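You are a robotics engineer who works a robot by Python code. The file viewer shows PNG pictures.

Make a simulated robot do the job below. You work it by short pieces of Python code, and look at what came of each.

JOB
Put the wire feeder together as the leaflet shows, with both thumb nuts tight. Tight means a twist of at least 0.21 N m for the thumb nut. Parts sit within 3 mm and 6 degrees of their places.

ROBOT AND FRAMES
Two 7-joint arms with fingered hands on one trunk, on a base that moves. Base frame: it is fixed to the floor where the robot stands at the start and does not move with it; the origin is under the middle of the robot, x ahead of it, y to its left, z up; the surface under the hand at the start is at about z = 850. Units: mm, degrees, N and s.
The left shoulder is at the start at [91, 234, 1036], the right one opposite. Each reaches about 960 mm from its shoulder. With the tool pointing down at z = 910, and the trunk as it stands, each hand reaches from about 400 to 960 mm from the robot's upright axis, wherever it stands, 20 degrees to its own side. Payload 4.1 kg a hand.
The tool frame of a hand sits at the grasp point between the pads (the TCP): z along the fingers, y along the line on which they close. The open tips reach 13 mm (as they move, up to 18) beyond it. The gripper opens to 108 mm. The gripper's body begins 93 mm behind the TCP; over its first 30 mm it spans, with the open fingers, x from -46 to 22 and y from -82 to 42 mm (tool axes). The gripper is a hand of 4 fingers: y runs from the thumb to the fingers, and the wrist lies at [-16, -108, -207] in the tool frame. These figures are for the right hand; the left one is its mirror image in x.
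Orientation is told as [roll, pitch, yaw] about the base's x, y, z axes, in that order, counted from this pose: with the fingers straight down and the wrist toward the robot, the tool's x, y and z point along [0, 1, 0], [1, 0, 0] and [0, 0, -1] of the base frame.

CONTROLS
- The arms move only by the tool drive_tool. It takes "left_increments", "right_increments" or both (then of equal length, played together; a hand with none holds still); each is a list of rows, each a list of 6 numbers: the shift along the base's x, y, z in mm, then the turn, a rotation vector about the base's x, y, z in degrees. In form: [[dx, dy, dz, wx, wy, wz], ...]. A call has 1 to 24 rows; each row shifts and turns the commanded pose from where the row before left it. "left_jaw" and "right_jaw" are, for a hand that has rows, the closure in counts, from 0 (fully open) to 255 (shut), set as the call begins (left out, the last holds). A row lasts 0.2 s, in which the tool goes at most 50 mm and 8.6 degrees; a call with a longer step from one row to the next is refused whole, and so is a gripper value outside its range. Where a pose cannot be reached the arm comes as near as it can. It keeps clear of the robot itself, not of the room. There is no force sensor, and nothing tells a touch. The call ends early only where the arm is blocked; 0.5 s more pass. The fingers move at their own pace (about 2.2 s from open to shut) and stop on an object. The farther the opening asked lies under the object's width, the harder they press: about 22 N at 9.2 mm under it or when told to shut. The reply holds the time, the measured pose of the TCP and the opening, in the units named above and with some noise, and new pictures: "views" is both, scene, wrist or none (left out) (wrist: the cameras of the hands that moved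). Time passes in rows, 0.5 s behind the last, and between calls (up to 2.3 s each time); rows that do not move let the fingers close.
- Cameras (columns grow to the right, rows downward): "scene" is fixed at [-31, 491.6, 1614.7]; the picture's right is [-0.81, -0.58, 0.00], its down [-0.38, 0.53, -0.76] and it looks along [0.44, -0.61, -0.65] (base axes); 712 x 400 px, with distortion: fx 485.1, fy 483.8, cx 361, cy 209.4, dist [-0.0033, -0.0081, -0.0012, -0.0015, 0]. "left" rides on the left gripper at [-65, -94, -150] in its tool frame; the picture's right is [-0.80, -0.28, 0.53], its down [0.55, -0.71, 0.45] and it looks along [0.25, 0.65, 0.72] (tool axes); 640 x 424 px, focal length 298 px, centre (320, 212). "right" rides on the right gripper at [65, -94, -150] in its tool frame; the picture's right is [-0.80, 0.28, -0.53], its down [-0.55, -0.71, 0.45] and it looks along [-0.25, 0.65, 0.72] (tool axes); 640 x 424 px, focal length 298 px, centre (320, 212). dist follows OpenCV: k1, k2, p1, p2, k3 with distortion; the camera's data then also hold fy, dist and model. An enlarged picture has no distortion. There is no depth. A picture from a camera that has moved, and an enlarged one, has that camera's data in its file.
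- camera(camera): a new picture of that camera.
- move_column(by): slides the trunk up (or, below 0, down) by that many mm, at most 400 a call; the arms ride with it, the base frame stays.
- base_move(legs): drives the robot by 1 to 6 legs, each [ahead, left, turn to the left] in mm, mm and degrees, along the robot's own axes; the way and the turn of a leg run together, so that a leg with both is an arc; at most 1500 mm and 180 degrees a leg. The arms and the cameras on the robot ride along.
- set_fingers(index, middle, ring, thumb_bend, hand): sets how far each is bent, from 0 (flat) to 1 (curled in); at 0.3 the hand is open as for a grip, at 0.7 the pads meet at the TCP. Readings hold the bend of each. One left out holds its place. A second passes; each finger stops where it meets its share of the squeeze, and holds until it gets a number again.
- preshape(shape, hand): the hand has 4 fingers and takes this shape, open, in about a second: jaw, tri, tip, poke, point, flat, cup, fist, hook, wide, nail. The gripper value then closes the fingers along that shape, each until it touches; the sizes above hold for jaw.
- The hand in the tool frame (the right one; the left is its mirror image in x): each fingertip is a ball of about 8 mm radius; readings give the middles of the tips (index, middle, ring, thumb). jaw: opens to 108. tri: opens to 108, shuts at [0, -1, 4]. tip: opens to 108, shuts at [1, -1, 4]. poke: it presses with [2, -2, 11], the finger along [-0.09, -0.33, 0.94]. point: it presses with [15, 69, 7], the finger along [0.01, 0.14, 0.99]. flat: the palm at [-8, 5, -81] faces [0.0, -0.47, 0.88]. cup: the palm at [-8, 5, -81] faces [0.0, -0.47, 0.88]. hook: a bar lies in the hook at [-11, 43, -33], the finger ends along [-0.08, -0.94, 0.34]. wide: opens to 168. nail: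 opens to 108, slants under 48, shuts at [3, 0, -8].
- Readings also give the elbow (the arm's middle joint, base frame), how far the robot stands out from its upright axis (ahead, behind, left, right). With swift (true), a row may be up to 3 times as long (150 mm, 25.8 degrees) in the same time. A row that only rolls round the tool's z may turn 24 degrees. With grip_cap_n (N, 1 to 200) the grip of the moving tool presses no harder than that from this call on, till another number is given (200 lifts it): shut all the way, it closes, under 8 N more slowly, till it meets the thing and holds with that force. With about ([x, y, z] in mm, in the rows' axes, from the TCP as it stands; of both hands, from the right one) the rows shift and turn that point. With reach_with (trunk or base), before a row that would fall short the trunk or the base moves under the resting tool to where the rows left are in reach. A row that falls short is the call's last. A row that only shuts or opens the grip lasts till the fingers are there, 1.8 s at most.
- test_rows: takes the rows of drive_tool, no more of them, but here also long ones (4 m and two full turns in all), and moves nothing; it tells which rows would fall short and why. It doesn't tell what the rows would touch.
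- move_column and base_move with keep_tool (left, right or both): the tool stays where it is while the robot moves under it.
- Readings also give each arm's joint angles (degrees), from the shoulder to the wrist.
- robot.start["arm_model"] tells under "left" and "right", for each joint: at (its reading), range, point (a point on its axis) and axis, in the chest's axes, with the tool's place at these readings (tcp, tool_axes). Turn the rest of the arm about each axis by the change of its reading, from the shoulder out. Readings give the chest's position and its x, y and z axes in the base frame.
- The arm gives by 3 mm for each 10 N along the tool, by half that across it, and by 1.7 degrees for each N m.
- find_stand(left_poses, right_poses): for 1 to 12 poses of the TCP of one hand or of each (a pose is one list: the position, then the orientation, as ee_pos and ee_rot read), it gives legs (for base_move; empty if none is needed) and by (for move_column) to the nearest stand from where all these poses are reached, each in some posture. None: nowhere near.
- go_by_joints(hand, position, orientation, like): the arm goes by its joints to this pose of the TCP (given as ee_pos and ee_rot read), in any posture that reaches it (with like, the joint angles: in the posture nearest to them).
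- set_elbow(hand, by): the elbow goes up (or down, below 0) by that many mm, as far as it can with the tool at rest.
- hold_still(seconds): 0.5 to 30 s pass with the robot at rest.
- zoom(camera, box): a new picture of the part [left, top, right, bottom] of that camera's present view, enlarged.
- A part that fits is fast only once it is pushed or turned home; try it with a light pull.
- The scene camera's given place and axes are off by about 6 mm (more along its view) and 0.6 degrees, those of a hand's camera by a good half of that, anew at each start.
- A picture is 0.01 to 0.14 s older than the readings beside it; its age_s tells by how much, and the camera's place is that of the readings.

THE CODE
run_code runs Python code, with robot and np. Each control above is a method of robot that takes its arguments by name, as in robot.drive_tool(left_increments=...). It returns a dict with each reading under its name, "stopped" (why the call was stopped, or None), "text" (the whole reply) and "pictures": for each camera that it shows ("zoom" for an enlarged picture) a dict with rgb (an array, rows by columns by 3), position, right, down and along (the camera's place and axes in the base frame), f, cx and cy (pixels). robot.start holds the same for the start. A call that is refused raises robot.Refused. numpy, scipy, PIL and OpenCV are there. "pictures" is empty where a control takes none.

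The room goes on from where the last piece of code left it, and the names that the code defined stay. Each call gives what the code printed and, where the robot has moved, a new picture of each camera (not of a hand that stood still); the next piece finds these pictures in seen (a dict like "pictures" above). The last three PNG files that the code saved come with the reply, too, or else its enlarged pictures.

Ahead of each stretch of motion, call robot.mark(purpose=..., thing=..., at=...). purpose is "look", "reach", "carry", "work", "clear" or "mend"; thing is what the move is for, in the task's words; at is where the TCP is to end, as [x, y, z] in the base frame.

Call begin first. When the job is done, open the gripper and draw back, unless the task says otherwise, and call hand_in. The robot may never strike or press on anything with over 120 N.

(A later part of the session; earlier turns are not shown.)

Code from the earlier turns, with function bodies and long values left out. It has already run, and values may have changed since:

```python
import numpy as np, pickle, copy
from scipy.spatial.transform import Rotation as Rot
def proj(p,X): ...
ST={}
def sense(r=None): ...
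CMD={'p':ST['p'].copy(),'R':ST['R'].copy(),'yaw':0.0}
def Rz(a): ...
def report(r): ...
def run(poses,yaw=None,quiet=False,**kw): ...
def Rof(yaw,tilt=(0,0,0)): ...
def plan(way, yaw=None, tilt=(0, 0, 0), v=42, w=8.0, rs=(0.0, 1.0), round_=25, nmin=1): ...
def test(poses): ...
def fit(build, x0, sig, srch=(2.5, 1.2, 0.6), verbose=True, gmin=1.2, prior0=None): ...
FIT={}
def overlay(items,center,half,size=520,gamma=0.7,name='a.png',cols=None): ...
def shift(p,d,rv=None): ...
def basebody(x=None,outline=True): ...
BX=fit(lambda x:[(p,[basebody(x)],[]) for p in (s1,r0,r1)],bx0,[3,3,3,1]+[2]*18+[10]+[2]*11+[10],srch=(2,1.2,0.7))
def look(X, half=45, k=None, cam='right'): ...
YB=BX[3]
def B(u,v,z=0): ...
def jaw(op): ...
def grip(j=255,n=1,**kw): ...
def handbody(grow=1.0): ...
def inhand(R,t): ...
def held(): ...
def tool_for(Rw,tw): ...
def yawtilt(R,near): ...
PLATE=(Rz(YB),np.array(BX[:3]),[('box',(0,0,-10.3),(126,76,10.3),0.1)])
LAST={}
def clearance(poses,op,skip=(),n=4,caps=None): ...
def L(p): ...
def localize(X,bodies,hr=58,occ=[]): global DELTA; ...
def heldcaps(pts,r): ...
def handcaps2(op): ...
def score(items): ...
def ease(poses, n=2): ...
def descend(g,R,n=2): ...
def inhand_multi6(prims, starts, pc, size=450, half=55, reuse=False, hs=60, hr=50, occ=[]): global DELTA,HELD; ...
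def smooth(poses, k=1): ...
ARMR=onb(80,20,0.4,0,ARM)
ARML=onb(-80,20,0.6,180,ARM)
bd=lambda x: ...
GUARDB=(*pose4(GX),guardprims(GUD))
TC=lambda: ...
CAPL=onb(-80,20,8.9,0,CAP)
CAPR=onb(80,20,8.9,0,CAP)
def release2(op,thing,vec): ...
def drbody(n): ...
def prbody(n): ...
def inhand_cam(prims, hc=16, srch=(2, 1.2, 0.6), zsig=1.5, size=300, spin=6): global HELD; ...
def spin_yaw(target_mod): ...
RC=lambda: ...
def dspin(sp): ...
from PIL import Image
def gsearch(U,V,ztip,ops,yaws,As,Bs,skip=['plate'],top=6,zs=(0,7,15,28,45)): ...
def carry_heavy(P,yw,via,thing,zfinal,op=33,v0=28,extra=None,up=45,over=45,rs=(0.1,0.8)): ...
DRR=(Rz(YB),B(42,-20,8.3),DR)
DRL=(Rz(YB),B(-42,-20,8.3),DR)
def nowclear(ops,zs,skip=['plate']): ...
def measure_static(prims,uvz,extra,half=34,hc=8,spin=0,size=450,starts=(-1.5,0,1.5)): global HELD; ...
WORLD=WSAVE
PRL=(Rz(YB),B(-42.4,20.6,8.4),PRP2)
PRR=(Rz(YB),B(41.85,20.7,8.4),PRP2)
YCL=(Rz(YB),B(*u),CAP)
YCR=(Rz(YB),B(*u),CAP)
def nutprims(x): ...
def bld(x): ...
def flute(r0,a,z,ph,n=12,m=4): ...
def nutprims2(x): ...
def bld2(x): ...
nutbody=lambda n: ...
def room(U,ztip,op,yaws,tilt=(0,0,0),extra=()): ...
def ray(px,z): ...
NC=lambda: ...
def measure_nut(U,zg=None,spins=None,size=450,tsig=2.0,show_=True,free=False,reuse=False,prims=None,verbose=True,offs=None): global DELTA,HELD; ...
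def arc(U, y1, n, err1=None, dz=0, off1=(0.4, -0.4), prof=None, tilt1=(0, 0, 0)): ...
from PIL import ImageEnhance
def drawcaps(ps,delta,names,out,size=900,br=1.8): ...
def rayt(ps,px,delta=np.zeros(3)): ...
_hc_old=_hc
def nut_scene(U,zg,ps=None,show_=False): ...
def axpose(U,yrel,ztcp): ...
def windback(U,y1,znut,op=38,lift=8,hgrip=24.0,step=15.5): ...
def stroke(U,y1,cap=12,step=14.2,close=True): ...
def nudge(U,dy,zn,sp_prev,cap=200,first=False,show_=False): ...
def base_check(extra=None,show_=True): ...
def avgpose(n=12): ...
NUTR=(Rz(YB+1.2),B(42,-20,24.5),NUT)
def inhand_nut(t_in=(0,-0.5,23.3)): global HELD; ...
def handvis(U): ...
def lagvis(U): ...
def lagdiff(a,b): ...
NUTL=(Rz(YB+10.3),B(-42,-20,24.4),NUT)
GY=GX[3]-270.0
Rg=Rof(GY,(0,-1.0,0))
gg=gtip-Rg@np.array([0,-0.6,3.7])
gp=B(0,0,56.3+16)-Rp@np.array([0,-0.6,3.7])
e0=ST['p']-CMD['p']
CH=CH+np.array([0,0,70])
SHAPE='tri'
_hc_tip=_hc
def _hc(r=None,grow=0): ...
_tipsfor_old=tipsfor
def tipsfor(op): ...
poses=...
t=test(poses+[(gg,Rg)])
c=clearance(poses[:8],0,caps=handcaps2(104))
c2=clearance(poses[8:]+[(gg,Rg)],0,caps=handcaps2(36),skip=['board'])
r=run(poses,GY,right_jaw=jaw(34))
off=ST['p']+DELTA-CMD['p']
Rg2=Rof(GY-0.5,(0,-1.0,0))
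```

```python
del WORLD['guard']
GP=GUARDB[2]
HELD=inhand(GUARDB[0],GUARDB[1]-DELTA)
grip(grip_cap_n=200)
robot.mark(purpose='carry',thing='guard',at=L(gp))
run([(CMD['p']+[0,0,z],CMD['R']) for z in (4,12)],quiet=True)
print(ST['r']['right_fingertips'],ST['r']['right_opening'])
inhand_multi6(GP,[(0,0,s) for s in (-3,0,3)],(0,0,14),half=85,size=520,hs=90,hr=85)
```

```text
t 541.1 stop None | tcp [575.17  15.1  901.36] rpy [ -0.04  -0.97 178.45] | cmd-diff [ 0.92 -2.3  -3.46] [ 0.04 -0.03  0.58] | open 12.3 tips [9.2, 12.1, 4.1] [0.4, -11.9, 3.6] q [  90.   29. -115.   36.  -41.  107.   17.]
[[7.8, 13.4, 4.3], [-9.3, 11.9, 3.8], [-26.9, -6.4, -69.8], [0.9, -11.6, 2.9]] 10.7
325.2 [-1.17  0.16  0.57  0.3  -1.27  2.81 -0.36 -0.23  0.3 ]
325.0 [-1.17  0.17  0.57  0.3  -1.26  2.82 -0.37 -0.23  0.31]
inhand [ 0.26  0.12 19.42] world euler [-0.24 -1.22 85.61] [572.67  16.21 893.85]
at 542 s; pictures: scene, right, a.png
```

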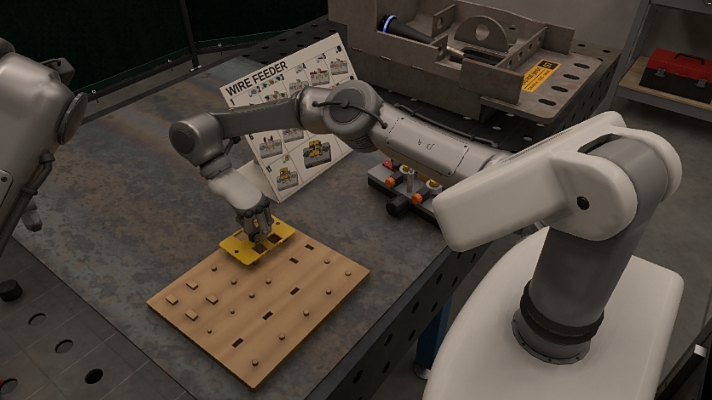

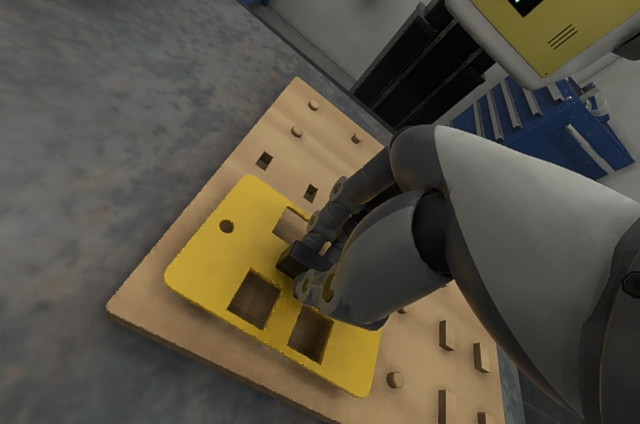

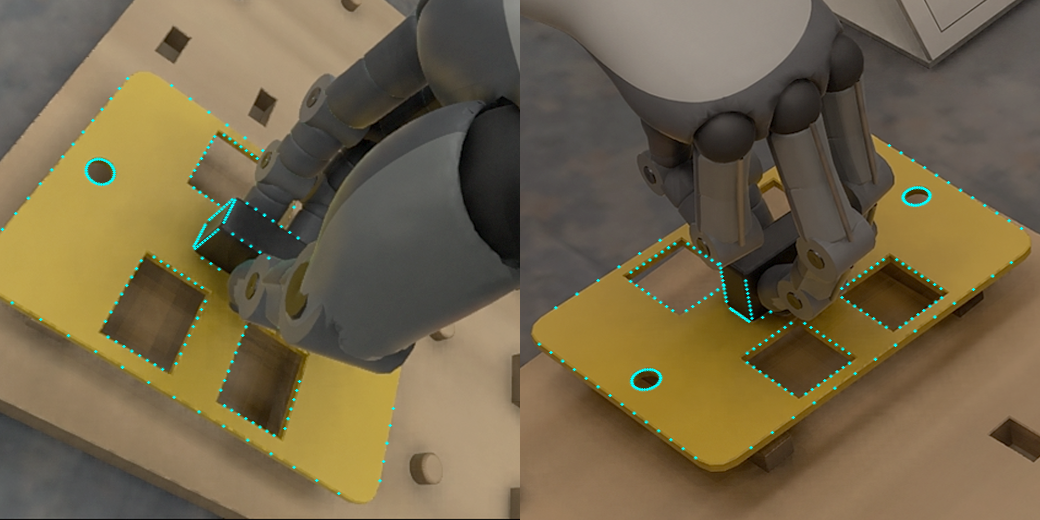

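```python
p,R=tool_for(Rz(YB+90),B(0,0,74)); p=p-np.array([0.2,-2.3,-3.5]); yaw,tl=yawtilt(R,YB-180); yaw-=0.5
GC=lambda:heldcaps([((-68,-46,1.5),(68,-46,1.5)),((-68,46,1.5),(68,46,1.5)),((-68,0,1.5),(68,0,1.5)),((-68,-23,1.5),(68,-23,1.5)),((-68,23,1.5),(68,23,1.5))],2)
for v in range(24,40):
    poses,_=plan([CMD['p']+[0,0,45],np.array([500,-120,1010.]),p+[12,30,32],p],yaw,tl,rs=(0.1,0.8),round_=35,v=v); poses=smooth(poses,3)
    if len(poses)<=24: break
t=test(poses); c2=clearance(poses[2:],0,caps=handcaps2(12)+GC(),skip=['board'],n=5); print(v,len(poses),t.split('\n')[0],c2,yaw-YB,tl)
print(np.array([Rz(-YB)@(q[0]+q[1]@HELD[1]-BX[:3]) for q in poses]).round()[-10:])
```

```text
25 24 every row is in reach [('base12', 10.6, np.int64(19), 21), ('base4', 11.8, np.int64(19), 21), ('base11', 20.8, np.int64(19), 21), ('base3', 21.1, np.int64(19), 21), ('nutR', 26.5, np.int64(17), 21)] -177.71847659238134 [ 1.07 -1.33 -0.  ]
[[ 42. 154.  99.]
 [ 35. 131. 101.]
 [ 28. 108. 103.]
 [ 21.  84. 105.]
 [ 14.  61. 105.]
 [  8.  39. 101.]
 [  3.  20.  92.]
 [  0.   8.  83.]
 [ -0.   3.  78.]
 [ -1.   2.  77.]]
at 542 s; pictures: scene
```

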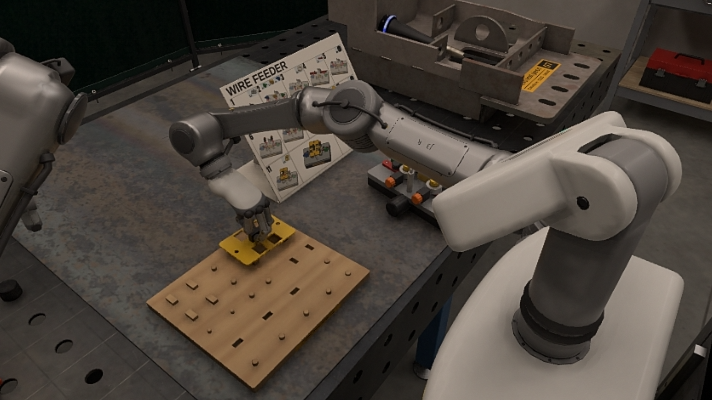

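```python
run(poses,yaw)
EXG=[ARML,ARMR,WORLD['green'],CAPR,CAPL,DRL,DRR,NUTR,NUTL,WORLD['TL'],WORLD['TR'],PRL,PRR,YCL,YCR,WORLD['brass']]
def measure_guard(show_=True,size=650,tight=False):
    global HELD,DELTA
    R0_,t0=held(); X=B(0,0,t0[2]-BX[2]); ps=look(X,100,cam='scene'); pr=look(X,105,k=2.5)
    H=[handbody(1.0),PLATE]; fixed=[basebody()]+EXG; t0=t0+DELTA
    def part(x): Rr=Rot.from_rotvec(Rz(YB)@x[3:6],degrees=True).as_matrix()@R0_; return (Rr,t0+x[:3],GP)
    def build(x): return [(ps,[part(x)]+fixed,H),(shift(pr,x[6:9],x[9:12]),[part(x)]+fixed,H)]
    x=fit(build,np.r_[np.zeros(6),DELTA,0,0,0],[2.5]*3+[2.5]*3+[1.5]*3+[.2]*3,srch=(3,1.8,1,.6),verbose=False,prior0=np.zeros(12))
    Rw,tw,_=part(x); DELTA=x[6:9].copy(); HELD=inhand(Rw,tw-DELTA)
    u=Rz(-YB)@(tw-BX[:3]); e=Rot.from_matrix(Rz(-YB)@Rw).as_euler('xyz',degrees=True); h=[Rz(-YB)@(tw+Rw@[s,0,0]-BX[:3]) for s in (58,-58)]
    print('GUARD uvz',u,'rot',e,'holes',h[0],h[1],'| true-cmd',ST['p']+DELTA-CMD['p'],'inhand',HELD[1],'sd',FIT['sd'][:6]); LAST['v']=(ps,pr)
    if show_: overlay(build(x),X,88,size=size)
    return u,e,h
u,e,h=measure_guard()
```

```text
t 547.3 stop None | tcp [ 378.33 -362.25  996.04] rpy [  0.79  -1.56 172.07] | cmd-diff [ 0.8  -1.14 -0.97] [0.31 0.19 0.56] | open 10.2 tips [9.7, 12.0, 4.1] [-0.1, -12.3, 2.9] q [ 100.   85. -121.   73.  -60.  109.    4.]
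GUARD uvz [-0.14 -1.35 75.08] rot [-0.68  2.19 90.83] holes [-0.98 56.6  72.86] [  0.71 -59.3   77.3 ] | true-cmd [-0.32 -1.81 -1.27] inhand [ 2.09 -0.37 20.58] sd [0.1  0.12 0.13 0.2  0.2  0.15]
at 547 s; pictures: scene, right, a.png
```

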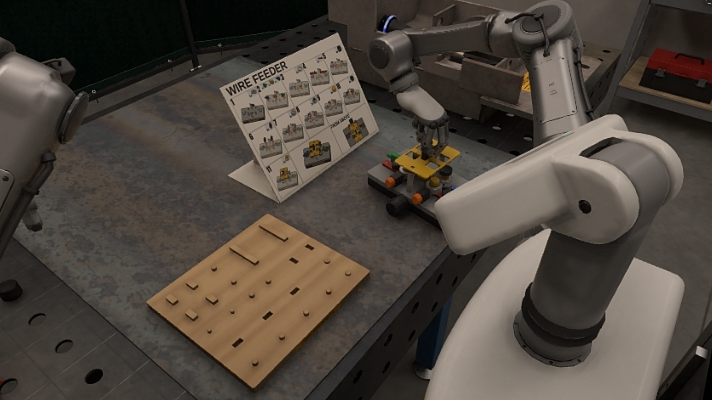

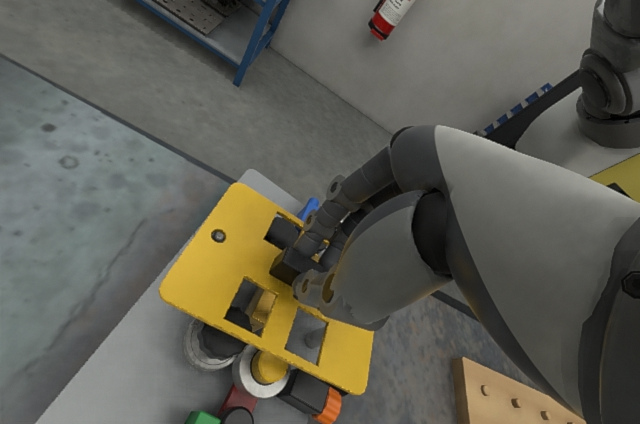

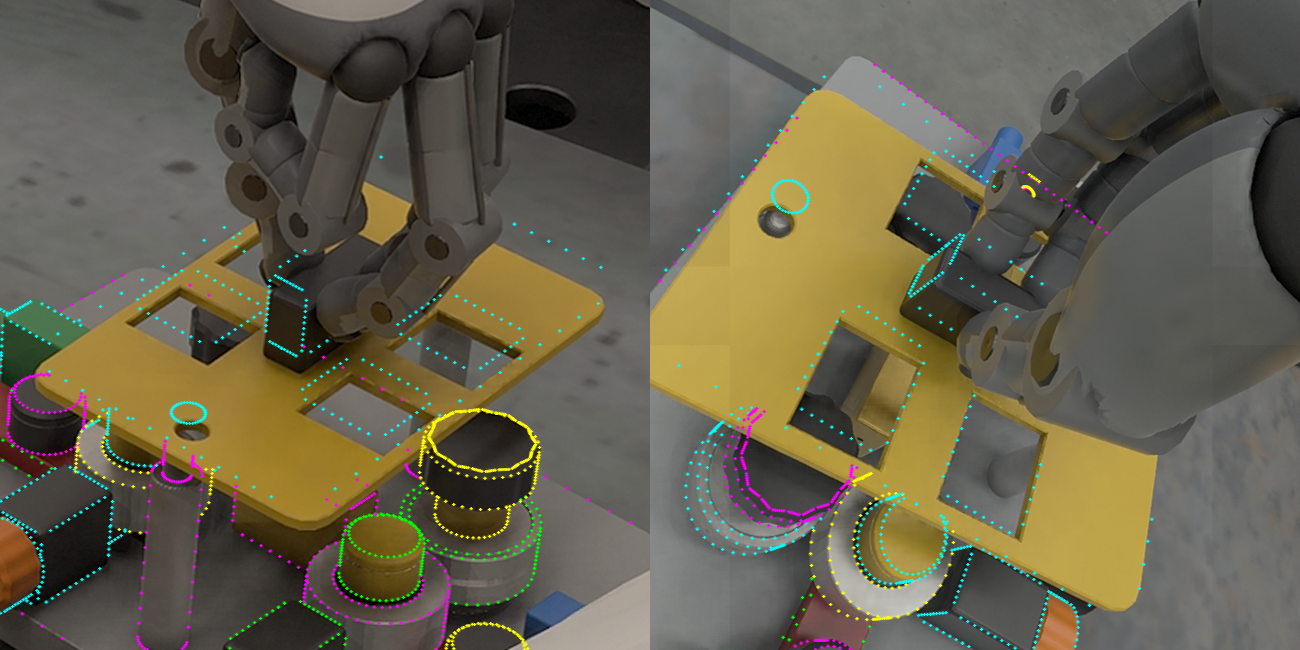

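```python
def measure_guard2(starts,show_=True,size=650,base=None,reuse=False):
    global HELD,DELTA
    R0_,t0=held(); t0=t0+DELTA
    if base is not None: R0_,t0=Rz(YB+90),B(*base)
    X=B(0,0,t0[2]-BX[2])
    if not reuse: LAST['v']=(look(X,100,cam='scene'),look(X,105,k=2.5))
    ps,pr=LAST['v']; H=[handbody(1.0),PLATE]; fixed=[basebody()]+EXG
    def part(x): Rr=Rot.from_rotvec(Rz(YB)@x[3:6],degrees=True).as_matrix()@R0_; return (Rr,t0+Rz(YB)@x[:3],GP)
    def b1(x): return [(ps,[part(x)],H),(shift(pr,DELTA),[part(x)],H)]
    res=[]
    for s in starts:
        x=fit(b1,np.array(s,float),[3]*3+[3]*3,srch=(3.5,2,1.2,.7),verbose=False); res.append((score(b1(x)),x))
    res.sort(key=lambda a:-a[0]); print([(round(s),x.round(1).tolist()) for s,x in res[:3]]); x=res[0][1]
    def build(x): return [(ps,[part(x)]+fixed,H),(shift(pr,x[6:9],x[9:12]),[part(x)]+fixed,H)]
    x=fit(build,np.r_[x,DELTA,0,0,0],[2.5]*3+[2.5]*3+[1.5]*3+[.2]*3,srch=(1.5,1,.6),verbose=False)
    Rw,tw,_=part(x); DELTA=x[6:9].copy(); HELD=inhand(Rw,tw-DELTA)
    u=Rz(-YB)@(tw-BX[:3]); e=Rot.from_matrix(Rz(-YB)@Rw).as_euler('xyz',degrees=True); h=[Rz(-YB)@(tw+Rw@[s,0,0]-BX[:3]) for s in (58,-58)]
    print('GUARD uvz',u,'rot',e,'holes',h[0],h[1],'| true-cmd',ST['p']+DELTA-CMD['p'],'inhand',HELD[1])
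    if show_: overlay(build(x),X,88,size=size)
    return u,e,h
DELTA=np.zeros(3)
u,e,h=measure_guard2([(0,0,dz,a,0,0) for dz in (-3,0,2) for a in (-3,0,3)],base=(0,0,70))
print(ST['r']['right_fingertips'])
```

```text
[(210, [0.3, 0.4, -1.3, 0.6, -1.3, 4.2]), (210, [0.3, 0.4, -1.3, 0.6, -1.3, 4.2]), (210, [0.3, 0.4, -1.2, 0.6, -1.3, 4.2])]
GUARD uvz [ 0.29 -0.45 68.8 ] rot [-1.33  0.17 93.61] holes [-3.36 57.43 68.63] [  3.94 -58.34  68.98] | true-cmd [-0.28 -1.43 -1.18] inhand [ 1.51 -1.03 26.93]
[[9.7, 12.0, 4.1], [-9.3, 11.5, 2.7], [-26.9, -4.1, -71.9], [-0.1, -12.3, 2.9]]
at 547 s; pictures: a.png
```

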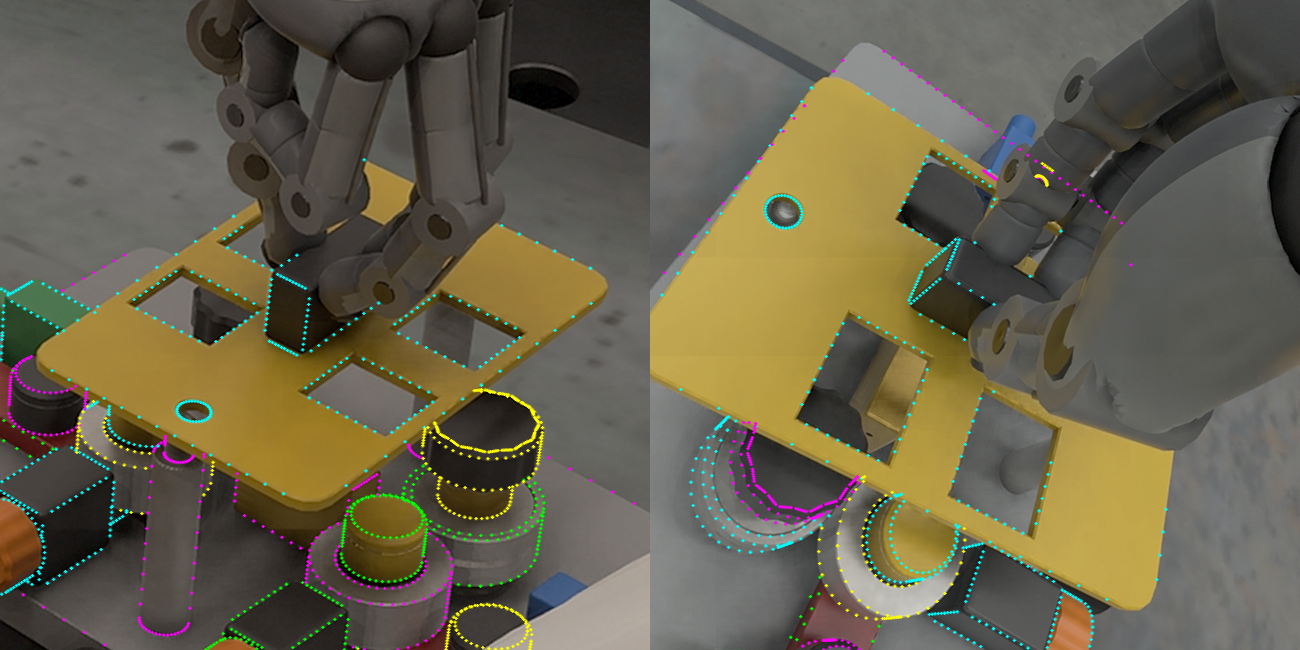

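```python
Rw,tw=held(); tw=tw+DELTA; o=ST['p']+DELTA
dR=Rz(YB+90)@Rw.T; dt=B(0,0,0)-tw; dt[2]=0
c=CMD['p']+dR@(o-tw)-(o-tw)+dt*0.8; R2=dR@CMD['R']
print(Rot.from_matrix(dR).as_rotvec(degrees=True),c-CMD['p'])
run([(c+[0,0,0.3],R2),(c-[0,0,0.7],R2),(c-[0,0,4],R2),(c-[0,0,8],R2)],yawtilt(R2,CMD['yaw'])[0],quiet=True)
u,e,h=measure_guard2([(0,0,dz,a,0,0) for dz in (-4,0,3,6) for a in (-3,0,3)],base=(0,0,61))
print(ST['r']['right_fingertips'])
```

```text
[ 0.38  1.28 -3.61] [0.56 0.2  0.  ]
[(260, [-2.6, -1.5, 8.0, -0.1, -0.9, 3.2]), (259, [-2.6, -1.5, 8.0, -0.1, -0.9, 3.2]), (190, [-1.2, -1.1, 8.5, -0.3, -0.7, 2.5])]
GUARD uvz [-1.94 -1.74 68.74] rot [-0.92  0.08 93.  ] holes [-4.98 56.18 68.66] [  1.1  -59.66  68.83] | true-cmd [-5.16 -3.11  3.88] inhand [ 0.59 -3.29 23.93]
[[9.6, 11.7, 4.0], [-9.3, 13.3, 2.6], [-26.9, -4.1, -71.9], [-0.1, -12.3, 2.9]]
at 549 s; pictures: scene, right, a.png
```

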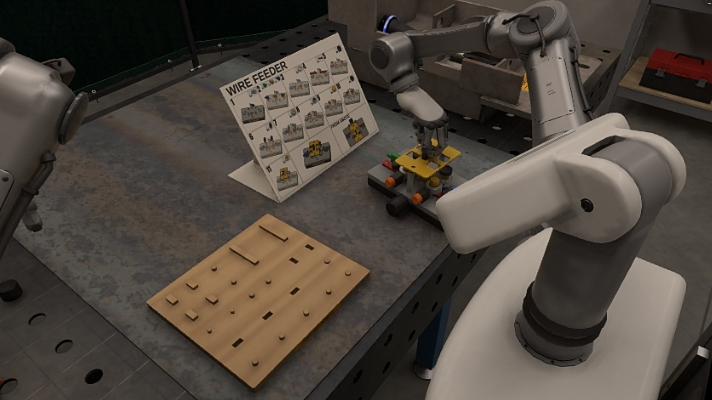

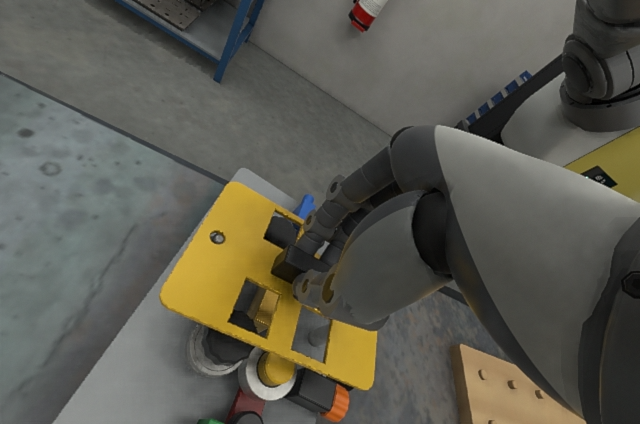

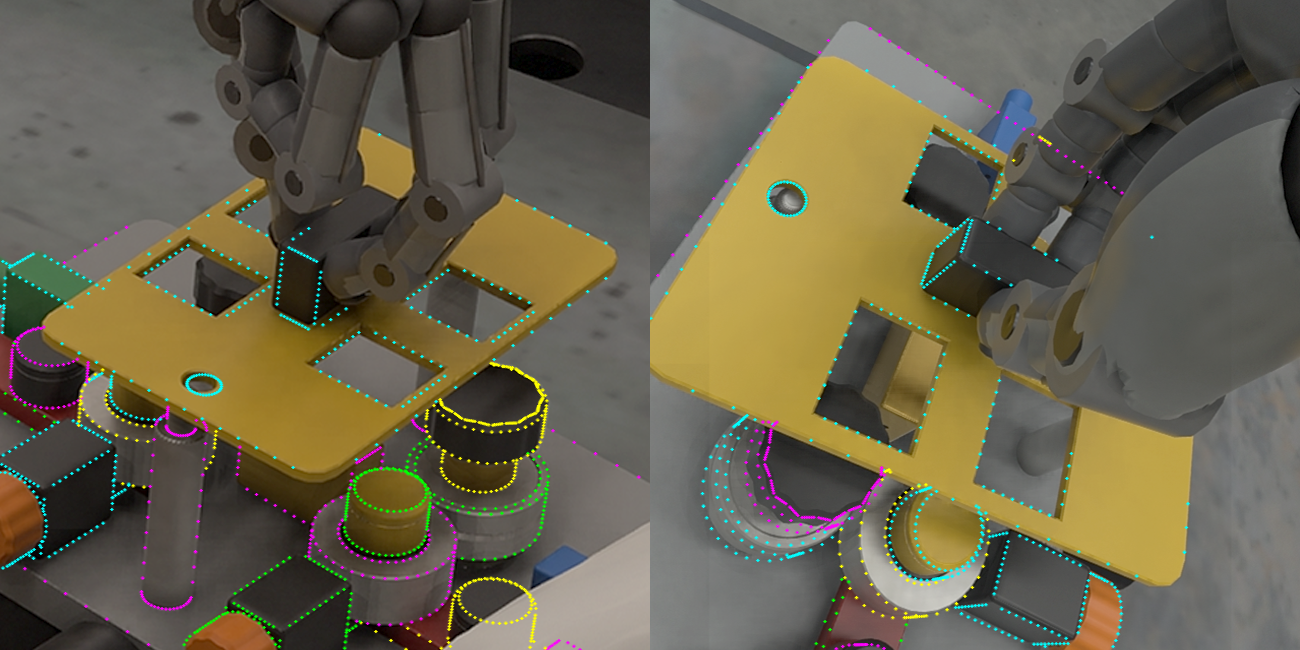

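```python
def measure_guard3(base,starts,show_=True,size=650,reuse=False):
    global HELD,DELTA
    R0_,t0=Rz(YB+base[3]),B(*base[:3]); X=B(0,0,base[2])
    if not reuse: LAST['v']=(look(X,100,cam='scene'),look(X,115,k=2.5))
    ps,pr=LAST['v']; H=[handbody(1.0),PLATE]; fixed=[basebody()]+EXG
    GO=[('obox',(0,0,1.5),(74,52,1.6),0.1),('obox',(0,0,14),(22,9,12),0.1)]
    def part(x): Rr=Rot.from_rotvec(Rz(YB)@x[3:6],degrees=True).as_matrix()@R0_; return (Rr,t0+Rz(YB)@x[:3],GP)
    b0=lambda x:[(shift(pr,x[:3],x[3:]),fixed,H+[(R0_,t0,GO)])]
    r0=[]
    for s in ((0,0,0),(1.5,0,0),(-1.5,0,0),(0,1.5,0),(0,-1.5,0)):
        d=fit(b0,np.r_[s,0,0,0.],[1.5]*3+[.15]*3,srch=(2.5,1.5,.8),verbose=False,prior0=np.zeros(6)); r0.append((score(b0(d)),d))
    d0=max(r0,key=lambda a:a[0])[1]; print('cam',[(round(s),d[:3].round(1).tolist()) for s,d in r0]); pr2=shift(pr,d0[:3],d0[3:])
    def b1(x): return [(ps,[part(x)],H),(pr2,[part(x)],H)]
    res=[]
    for s in starts:
        x=fit(b1,np.array(s,float),[3]*3+[3]*3,srch=(2.5,1.5,1,.6),verbose=False); res.append((score(b1(x)),x))
    res.sort(key=lambda a:-a[0]); print([(round(s),x.round(1).tolist()) for s,x in res[:3]]); x=res[0][1]
    Rw,tw,_=part(x); DELTA=d0[:3].copy(); HELD=inhand(Rw,tw-DELTA)
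    u=Rz(-YB)@(tw-BX[:3]); e=Rot.from_matrix(Rz(-YB)@Rw).as_euler('xyz',degrees=True); h=[Rz(-YB)@(tw+Rw@[s,0,0]-BX[:3]) for s in (58,-58)]
    print('GUARD uvz',u,'rot',e,'holes',h[0],h[1],'| true-cmd',ST['p']+DELTA-CMD['p'],'inhand',HELD[1])
    if show_: overlay([(a,b+fixed,H) for a,b,c in b1(x)],X,88,size=size)
    return u,e,h
ST6=[(du,dv,dz,0,0,0) for du,dv in ((0,0),(1.5,0),(-1.5,0),(0,1.5),(0,-1.5)) for dz in (-1,1)]
print(ST['p']-CMD['p'])
u,e,h=measure_guard3((-1,-0.5,68.5,93),ST6,size=750)
```

```text
[-2.66 -2.19  3.64]
cam [(21, [1.1, -0.4, -0.5]), (21, [1.1, -0.4, -0.6]), (24, [-1.1, -0.9, -0.0]), (21, [1.1, -0.4, -0.5]), (21, [1.1, -0.4, -0.6])]
[(249, [0.5, -1.1, 0.6, -0.3, -1.0, -0.2]), (249, [0.5, -1.1, 0.6, -0.3, -1.0, -0.2]), (248, [0.5, -1.2, 0.6, -0.4, -1.0, -0.2])]
GUARD uvz [-0.51 -1.64 69.06] rot [-1.03  0.39 92.83] holes [-3.37 56.29 68.66] [  2.35 -59.57  69.45] | true-cmd [-3.74 -3.12  3.6 ] inhand [ 0.76 -3.3  23.33]
at 549 s; pictures: a.png
```

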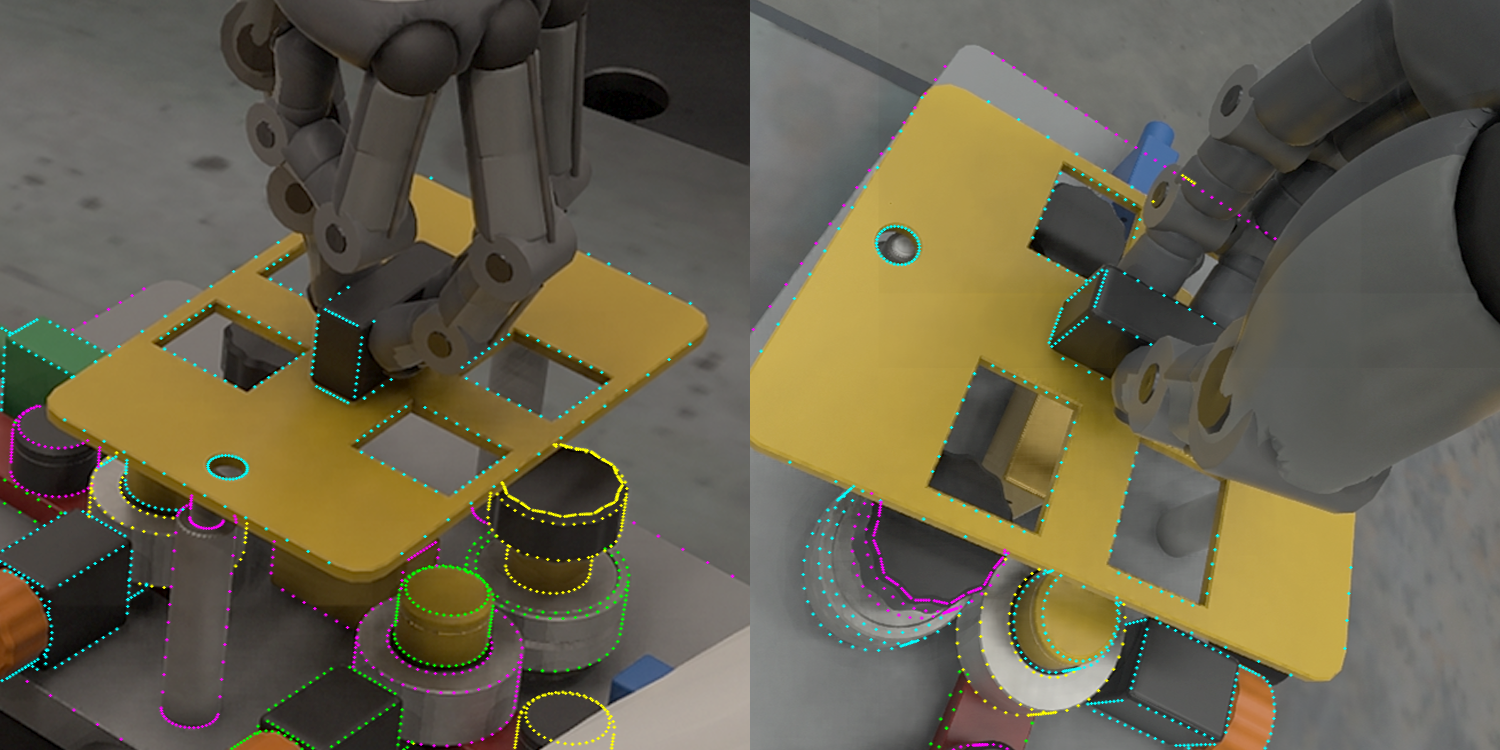

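```python
Rw,tw=held(); Hm=tw+Rw@[-58,0,3]
q=look(Hm,12,k=6); qs=look(tw+DELTA+Rw@[58,0,-3],22,cam='scene')
def big(q,X,half,size=600,br=1.3):
    c=proj(q,X)[0]; d=(X-q['position'])@q['along']; hh=half*q['f']/d; im=Image.fromarray(q['rgb']).transform((size,size),Image.EXTENT,(c[0]+.5-hh,c[1]+.5-hh,c[0]+.5+hh,c[1]+.5+hh),Image.BICUBIC)
    return np.array(ImageEnhance.Brightness(im).enhance(br)),c,hh
a,c1,h1=big(q,Hm,9); b,c2,h2=big(qs,tw+DELTA+Rw@[58,0,-3],20,br=1.7)
Image.fromarray(np.hstack([a,b])).save('n.png'); print(c1,h1)
```

```text
[323.56 213.94] 88.51189959859141
at 549 s; pictures: n.png
```

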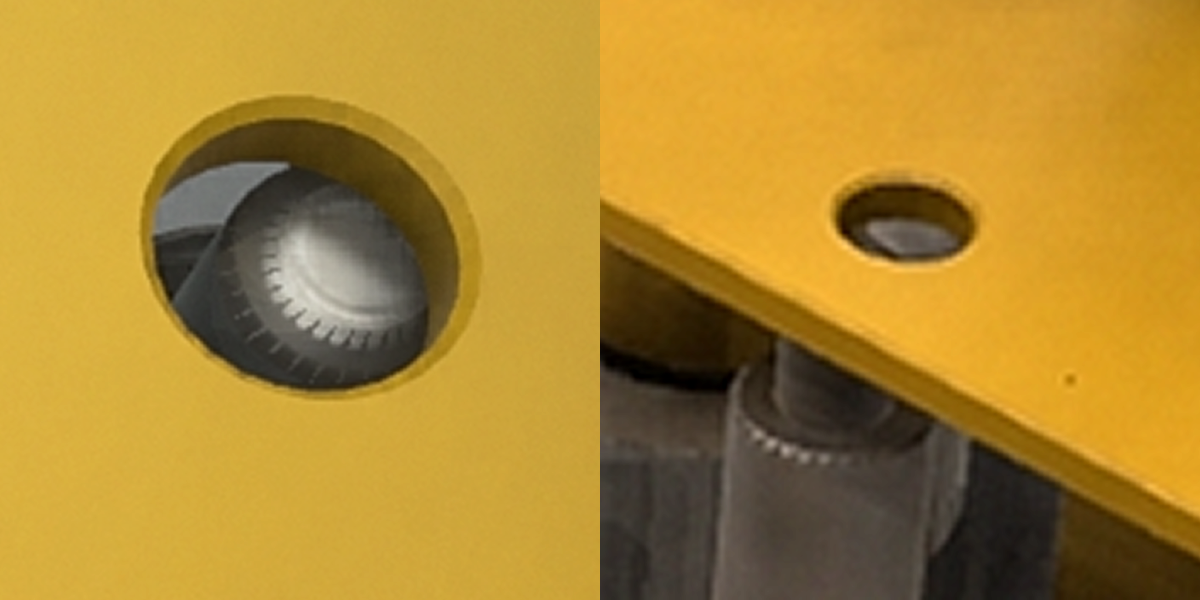

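```python
def unbig(px,c,hh,size=600): return c-hh+np.array(px,float)*2*hh/size
def hit(q,px,z):
    d=np.array(q['right'])*(px[0]-q['cx'])/q['f']+np.array(q['down'])*(px[1]-q['cy'])/q['f']+np.array(q['along']); o=np.array(q['position']); return o+d*(z-o[2])/d[2]
zt=Hm[2]
Ph=hit(q,unbig((311,247),c1,h1),zt)
for dzp in (3.0,2.5):
    Pp=hit(q,unbig((358,252),c1,h1),zt-dzp); print('hole - pin (u,v)',Rz(-YB)@(Ph-Pp))
# scene camera alone, with the guard's height fixed
ps=LAST['v'][0]
for z in (67.7,68.2,68.7):
    def part(x): return (Rot.from_rotvec(Rz(YB)@[x[2],x[3],x[4]],degrees=True).as_matrix()@Rz(YB+93),B(x[0],x[1],z),GP)
    bd=lambda x:[(ps,[part(x)],[handbody(1.0)])]
    x=fit(bd,np.array([0.,-2,0,-1,0]),[3,3,.1,3,3],srch=(2,1.2,.6),verbose=False); Rw_,tw_,_=part(x)
    print(z,x,round(score(bd(x))),[Rz(-YB)@(tw_+Rw_@[s,0,0]-BX[:3]) for s in (58,-58)])
```

```text
hole - pin (u,v) [ 2.41 -1.31  3.  ]
hole - pin (u,v) [ 2.12 -1.3   2.5 ]
67.7 [ 0.73 -2.9  -0.11 -1.12  0.13] 166 [array([-2.43, 55.02, 67.53]), array([  3.9 , -60.81,  67.87])]
68.2 [ 0.28 -2.33 -0.1  -1.08  0.11] 169 [array([-2.86, 55.59, 68.04]), array([  3.42, -60.24,  68.36])]
68.7 [-0.16 -1.75 -0.08 -1.05  0.1 ] 169 [array([-3.3 , 56.17, 68.56]), array([  2.98, -59.66,  68.84])]
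at 549 s; pictures: none, as the robot has not moved
```

```python
robot.mark(purpose='mend',thing='guard',at=L(gp))
c=CMD['p'].copy(); run([(c+[0,0,5],CMD['R']),(c+[0,0,8.8],CMD['R'])],quiet=True)
DELTA=np.zeros(3); print(ST['p']-CMD['p'],ST['r']['right_fingertips'])
ST6=[(du,dv,dz,0,0,a) for du,dv in ((0,0),(1.5,0),(-1.5,0)) for dz in (-1.5,1) for a in (-1.5,1.5)]
u,e,h=measure_guard3((0,0,70.5,91.5),ST6,size=700)
def pin_in_hole(show=True):
    Rw,tw=held(); Hm=tw+Rw@[-58,0,3]; q=look(Hm,12,k=6); a,c1,h1=big(q,Hm,9,size=500); Image.fromarray(a).save('n.png'); return q,c1,h1,Hm
PH=pin_in_hole()
```

```text
[ 1.09 -2.21 -4.88] [[10.2, 11.7, 3.7], [-9.3, 13.3, 2.6], [-26.9, -4.1, -71.9], [-0.1, -12.3, 2.9]]
cam [(19, [0.7, -0.3, 0.3]), (20, [0.7, -0.2, 0.3]), (19, [0.6, -0.3, 0.3]), (19, [0.7, -0.2, 0.3]), (19, [0.7, -0.3, 0.2])]
[(325, [2.0, -0.9, -1.1, -0.1, -0.3, 0.9]), (324, [2.0, -0.9, -1.1, -0.1, -0.3, 0.9]), (324, [2.0, -0.9, -1.1, -0.1, -0.3, 0.9])]
GUARD uvz [ 1.98 -0.86 69.35] rot [-0.32  0.14 92.36] holes [-0.41 57.09 69.21] [  4.37 -58.81  69.5 ] | true-cmd [ 1.76 -2.44 -4.59] inhand [ 1.71 -0.55 23.79]
at 550 s; pictures: scene, a.png, n.png
```

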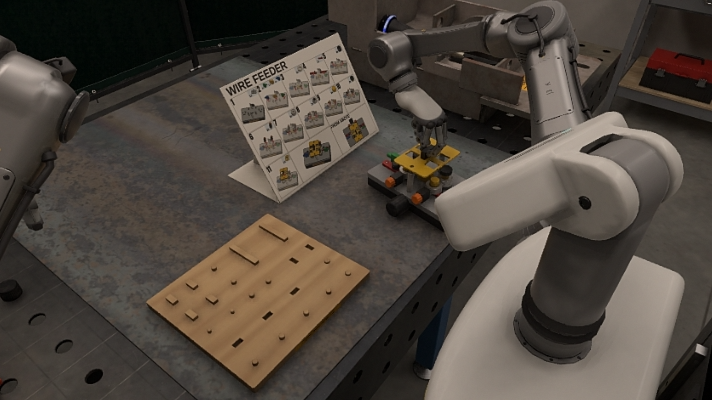

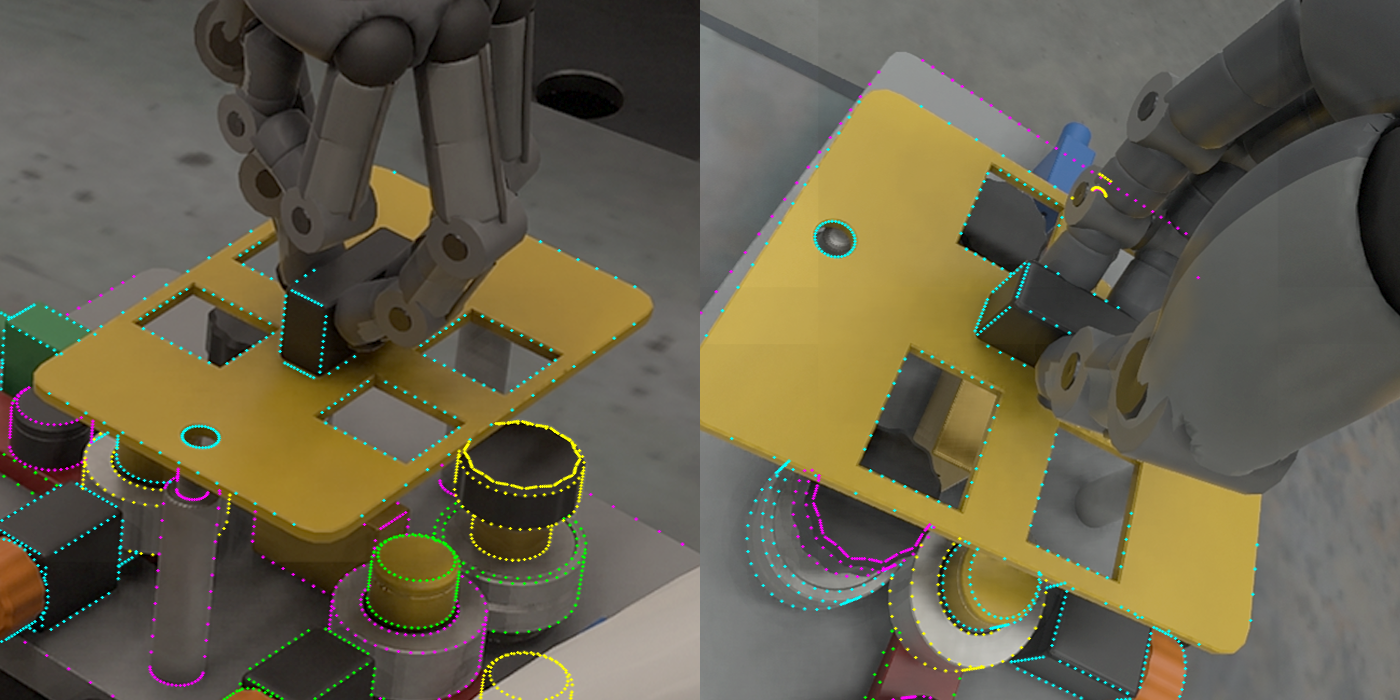

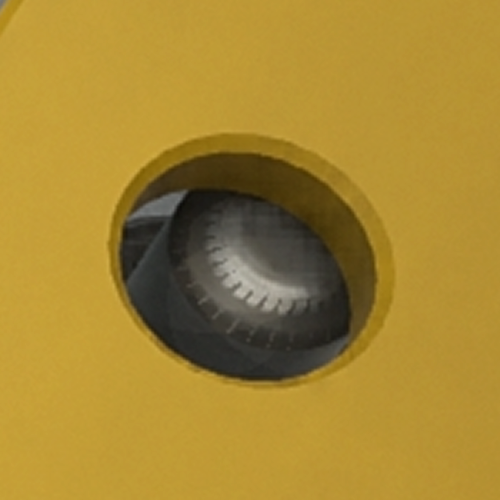

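```python
q,c1,h1,Hm=PH
Ph=hit(q,unbig((252,260),c1,h1,500),Hm[2]); Pp=hit(q,unbig((283,235),c1,h1,500),Hm[2]-3.4); print('hole - pin',Rz(-YB)@(Ph-Pp))
def square(dz_list,gain=0.85,gyaw=1.0,level=0.0):
    Rw,tw=held(); tw=tw+DELTA; o=ST['p']+DELTA
    rv=Rot.from_matrix(Rz(YB+90)@Rw.T).as_rotvec()*[level,level,gyaw]; dR=Rot.from_rotvec(rv).as_matrix(); dt=B(0,0,0)-tw; dt[2]=0
    c=CMD['p']+dR@(o-tw)-(o-tw)+dt*gain; R2=dR@CMD['R']
    return run([(c+[0,0,z],R2) for z in dz_list],yawtilt(R2,CMD['yaw'])[0],quiet=True)
square([1.8],gain=0.85)
print(ST['p']-CMD['p'],ST['r']['right_fingertips'])
ST6=[(du,dv,dz,0,0,a) for du,dv in ((0,0),(1.5,0),(-1.5,0)) for dz in (-1.5,1) for a in (-1,1.5)]
u,e,h=measure_guard3((0,0,70.5,90),ST6,size=700)
PH=pin_in_hole()
```

```text
hole - pin [ 3.55 -0.5   3.4 ]
[ 1.35 -2.78 -2.51] [[10.2, 11.7, 3.7], [-9.3, 13.3, 2.6], [-26.9, -4.1, -71.9], [-0.1, -12.3, 2.9]]
cam [(38, [-0.3, -0.2, -1.3]), (39, [-0.3, -0.2, -1.3]), (39, [-0.4, -0.2, -1.3]), (39, [-0.3, -0.2, -1.3]), (39, [-0.3, -0.2, -1.3])]
[(328, [-0.4, -0.7, 1.5, -0.1, -0.0, 0.0]), (328, [-0.4, -0.7, 1.5, -0.1, -0.0, 0.0]), (328, [-0.4, -0.7, 1.5, -0.1, -0.0, 0.0])]
GUARD uvz [-0.41 -0.68 71.95] rot [-0.02  0.08 90.02] holes [-0.43 57.32 71.87] [ -0.39 -58.68  72.03] | true-cmd [ 0.95 -2.97 -3.81] inhand [ 1.61 -0.6  23.77]
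at 551 s; pictures: scene, a.png, n.png
```

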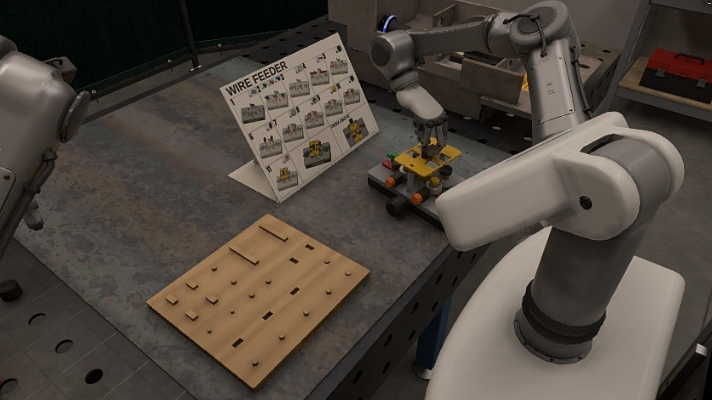

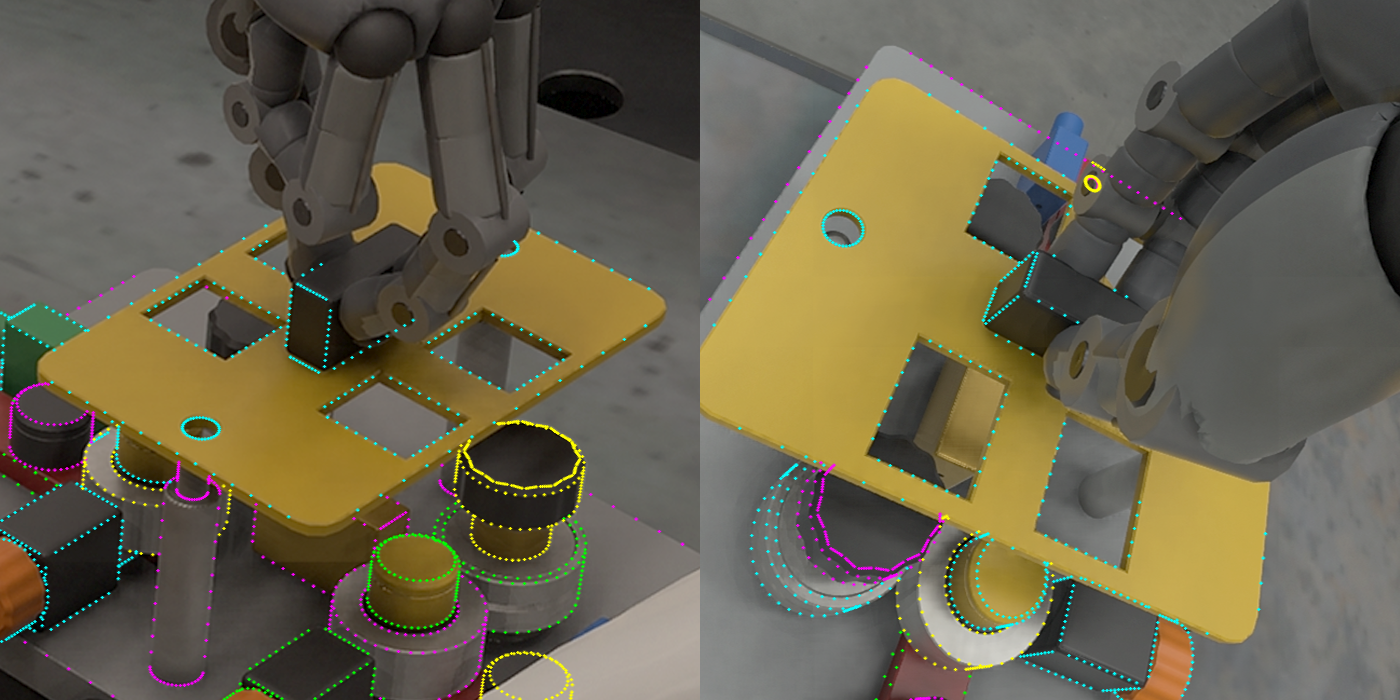

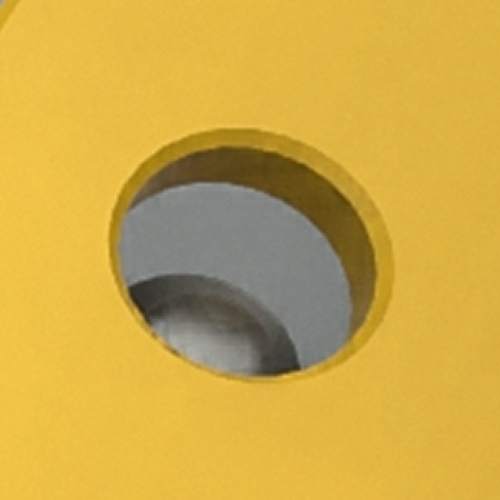

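```python
q,c1,h1,Hm=PH
Ph=hit(q,unbig((252,254),c1,h1,500),Hm[2]); Pp=hit(q,unbig((205,355),c1,h1,500),Hm[2]-6.0); dd=Rz(-YB)@(Ph-Pp); print('hole - pin',dd)
assert np.hypot(*dd[:2])<1.8
robot.mark(purpose='carry',thing='guard',at=L(gp))
sh=-(dd[:2]+u[:2])/2*0.9; c=CMD['p']+Rz(YB)@np.r_[sh,0]; print(sh)
run([(c-[0,0,z],CMD['R']) for z in (1.5,5,9)],quiet=True)
print(ST['p']-CMD['p'],ST['r']['right_fingertips'])
ST6=[(du,dv,dz,a,0,0) for du,dv in ((0,0),(0,1.5),(0,-1.5)) for dz in (-1.5,1.5,5) for a in (-2,2)]
u,e,h=measure_guard3((0,0,63,90),ST6,size=700)
```

```text
hole - pin [-1.08 -0.59  6.  ]
[0.67 0.57]
[ 0.49 -2.01 -2.79] [[10.2, 11.7, 3.7], [-9.3, 13.3, 2.6], [-26.9, -4.1, -71.9], [-0.1, -12.3, 2.9]]
cam [(41, [0.7, -0.1, -0.7]), (44, [0.9, -0.2, -0.9]), (40, [0.6, -0.3, -0.7]), (41, [0.7, -0.1, -0.7]), (42, [0.8, -0.2, -0.8])]
[(306, [0.5, 0.5, -0.0, -0.3, 0.1, -0.0]), (306, [0.5, 0.5, -0.0, -0.3, 0.1, -0.0]), (306, [0.5, 0.5, -0.0, -0.3, 0.1, -0.0])]
GUARD uvz [ 0.48  0.5  62.99] rot [ 0.07  0.26 90.  ] holes [ 0.48 58.5  62.72] [  0.48 -57.5   63.25] | true-cmd [ 1.35 -2.18 -3.64] inhand [ 1.84 -0.63 23.9 ]
at 552 s; pictures: scene, right, a.png
```

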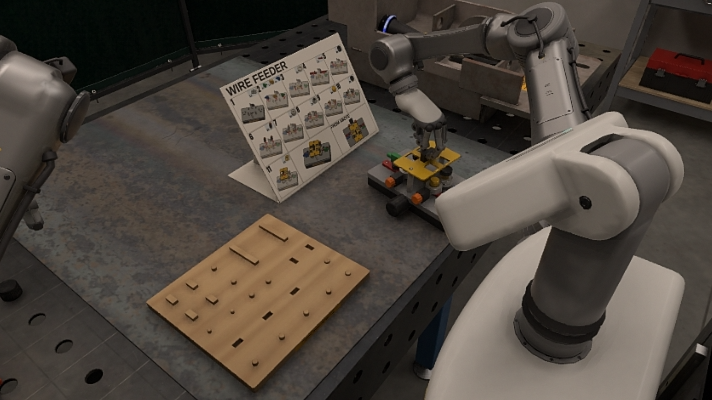

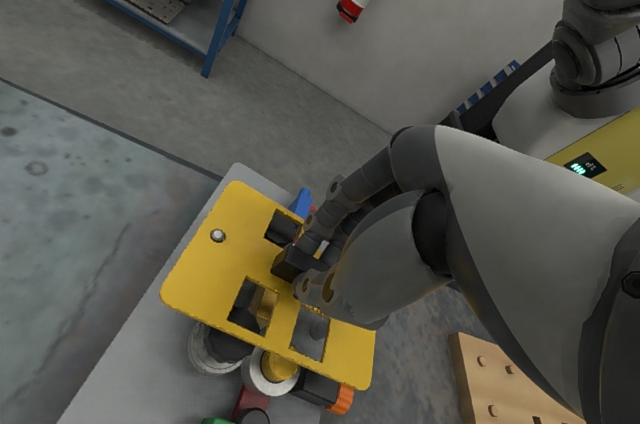

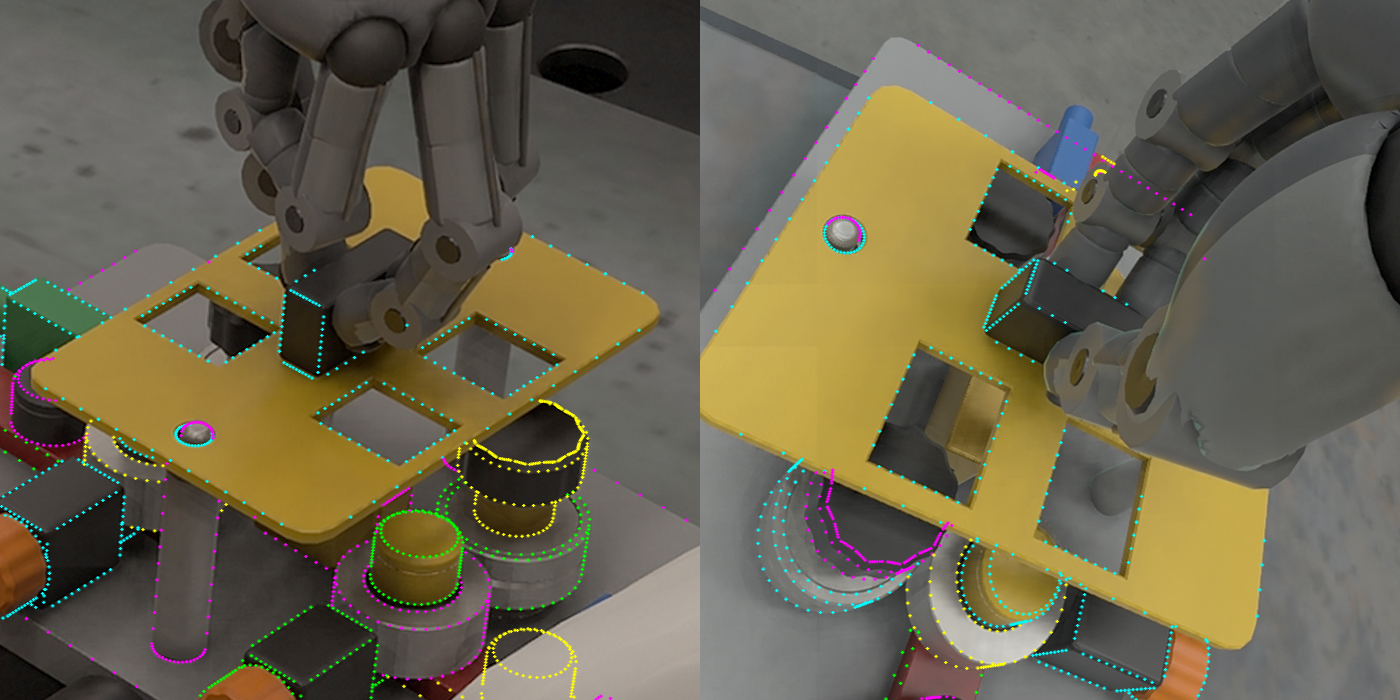

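```python
robot.mark(purpose='work',thing='guard',at=L(gp+[0,0,4]))
c=CMD['p']+Rz(YB)@np.r_[-0.3,-0.3,0]
run([(c-[0,0,z],CMD['R']) for z in (4.5,8.5,12.0)],quiet=True)
print(ST['p']-CMD['p'],ST['r']['right_fingertips'])
ST6=[(0,0,dz,a,0,0) for dz in (-1,1,3) for a in (-1.5,1.5)]
u,e,h=measure_guard3((0,0,56.5,90),ST6,size=700)
```

```text
[ 1.98 -0.95  1.12] [[9.6, 12.7, 4.0], [-9.3, 13.3, 2.6], [-26.9, -4.1, -71.9], [0.5, -12.2, 3.2]]
cam [(49, [-0.8, -0.6, -0.1]), (49, [-0.8, -0.6, -0.1]), (48, [-0.9, -0.6, -0.1]), (49, [-0.8, -0.6, -0.1]), (49, [-0.8, -0.6, -0.1])]
[(283, [-0.0, 0.6, 0.3, -0.0, -0.1, -0.5]), (283, [-0.0, 0.6, 0.3, -0.0, -0.1, -0.5]), (283, [-0.0, 0.6, 0.3, -0.0, -0.1, -0.5])]
GUARD uvz [-0.04  0.61 56.84] rot [-0.14  0.02 89.47] holes [ 0.49 58.61 56.82] [ -0.58 -57.39  56.85] | true-cmd [ 1.16 -1.58  1.  ] inhand [ 1.97 -0.61 22.7 ]
at 553 s; pictures: scene, right, a.png
```

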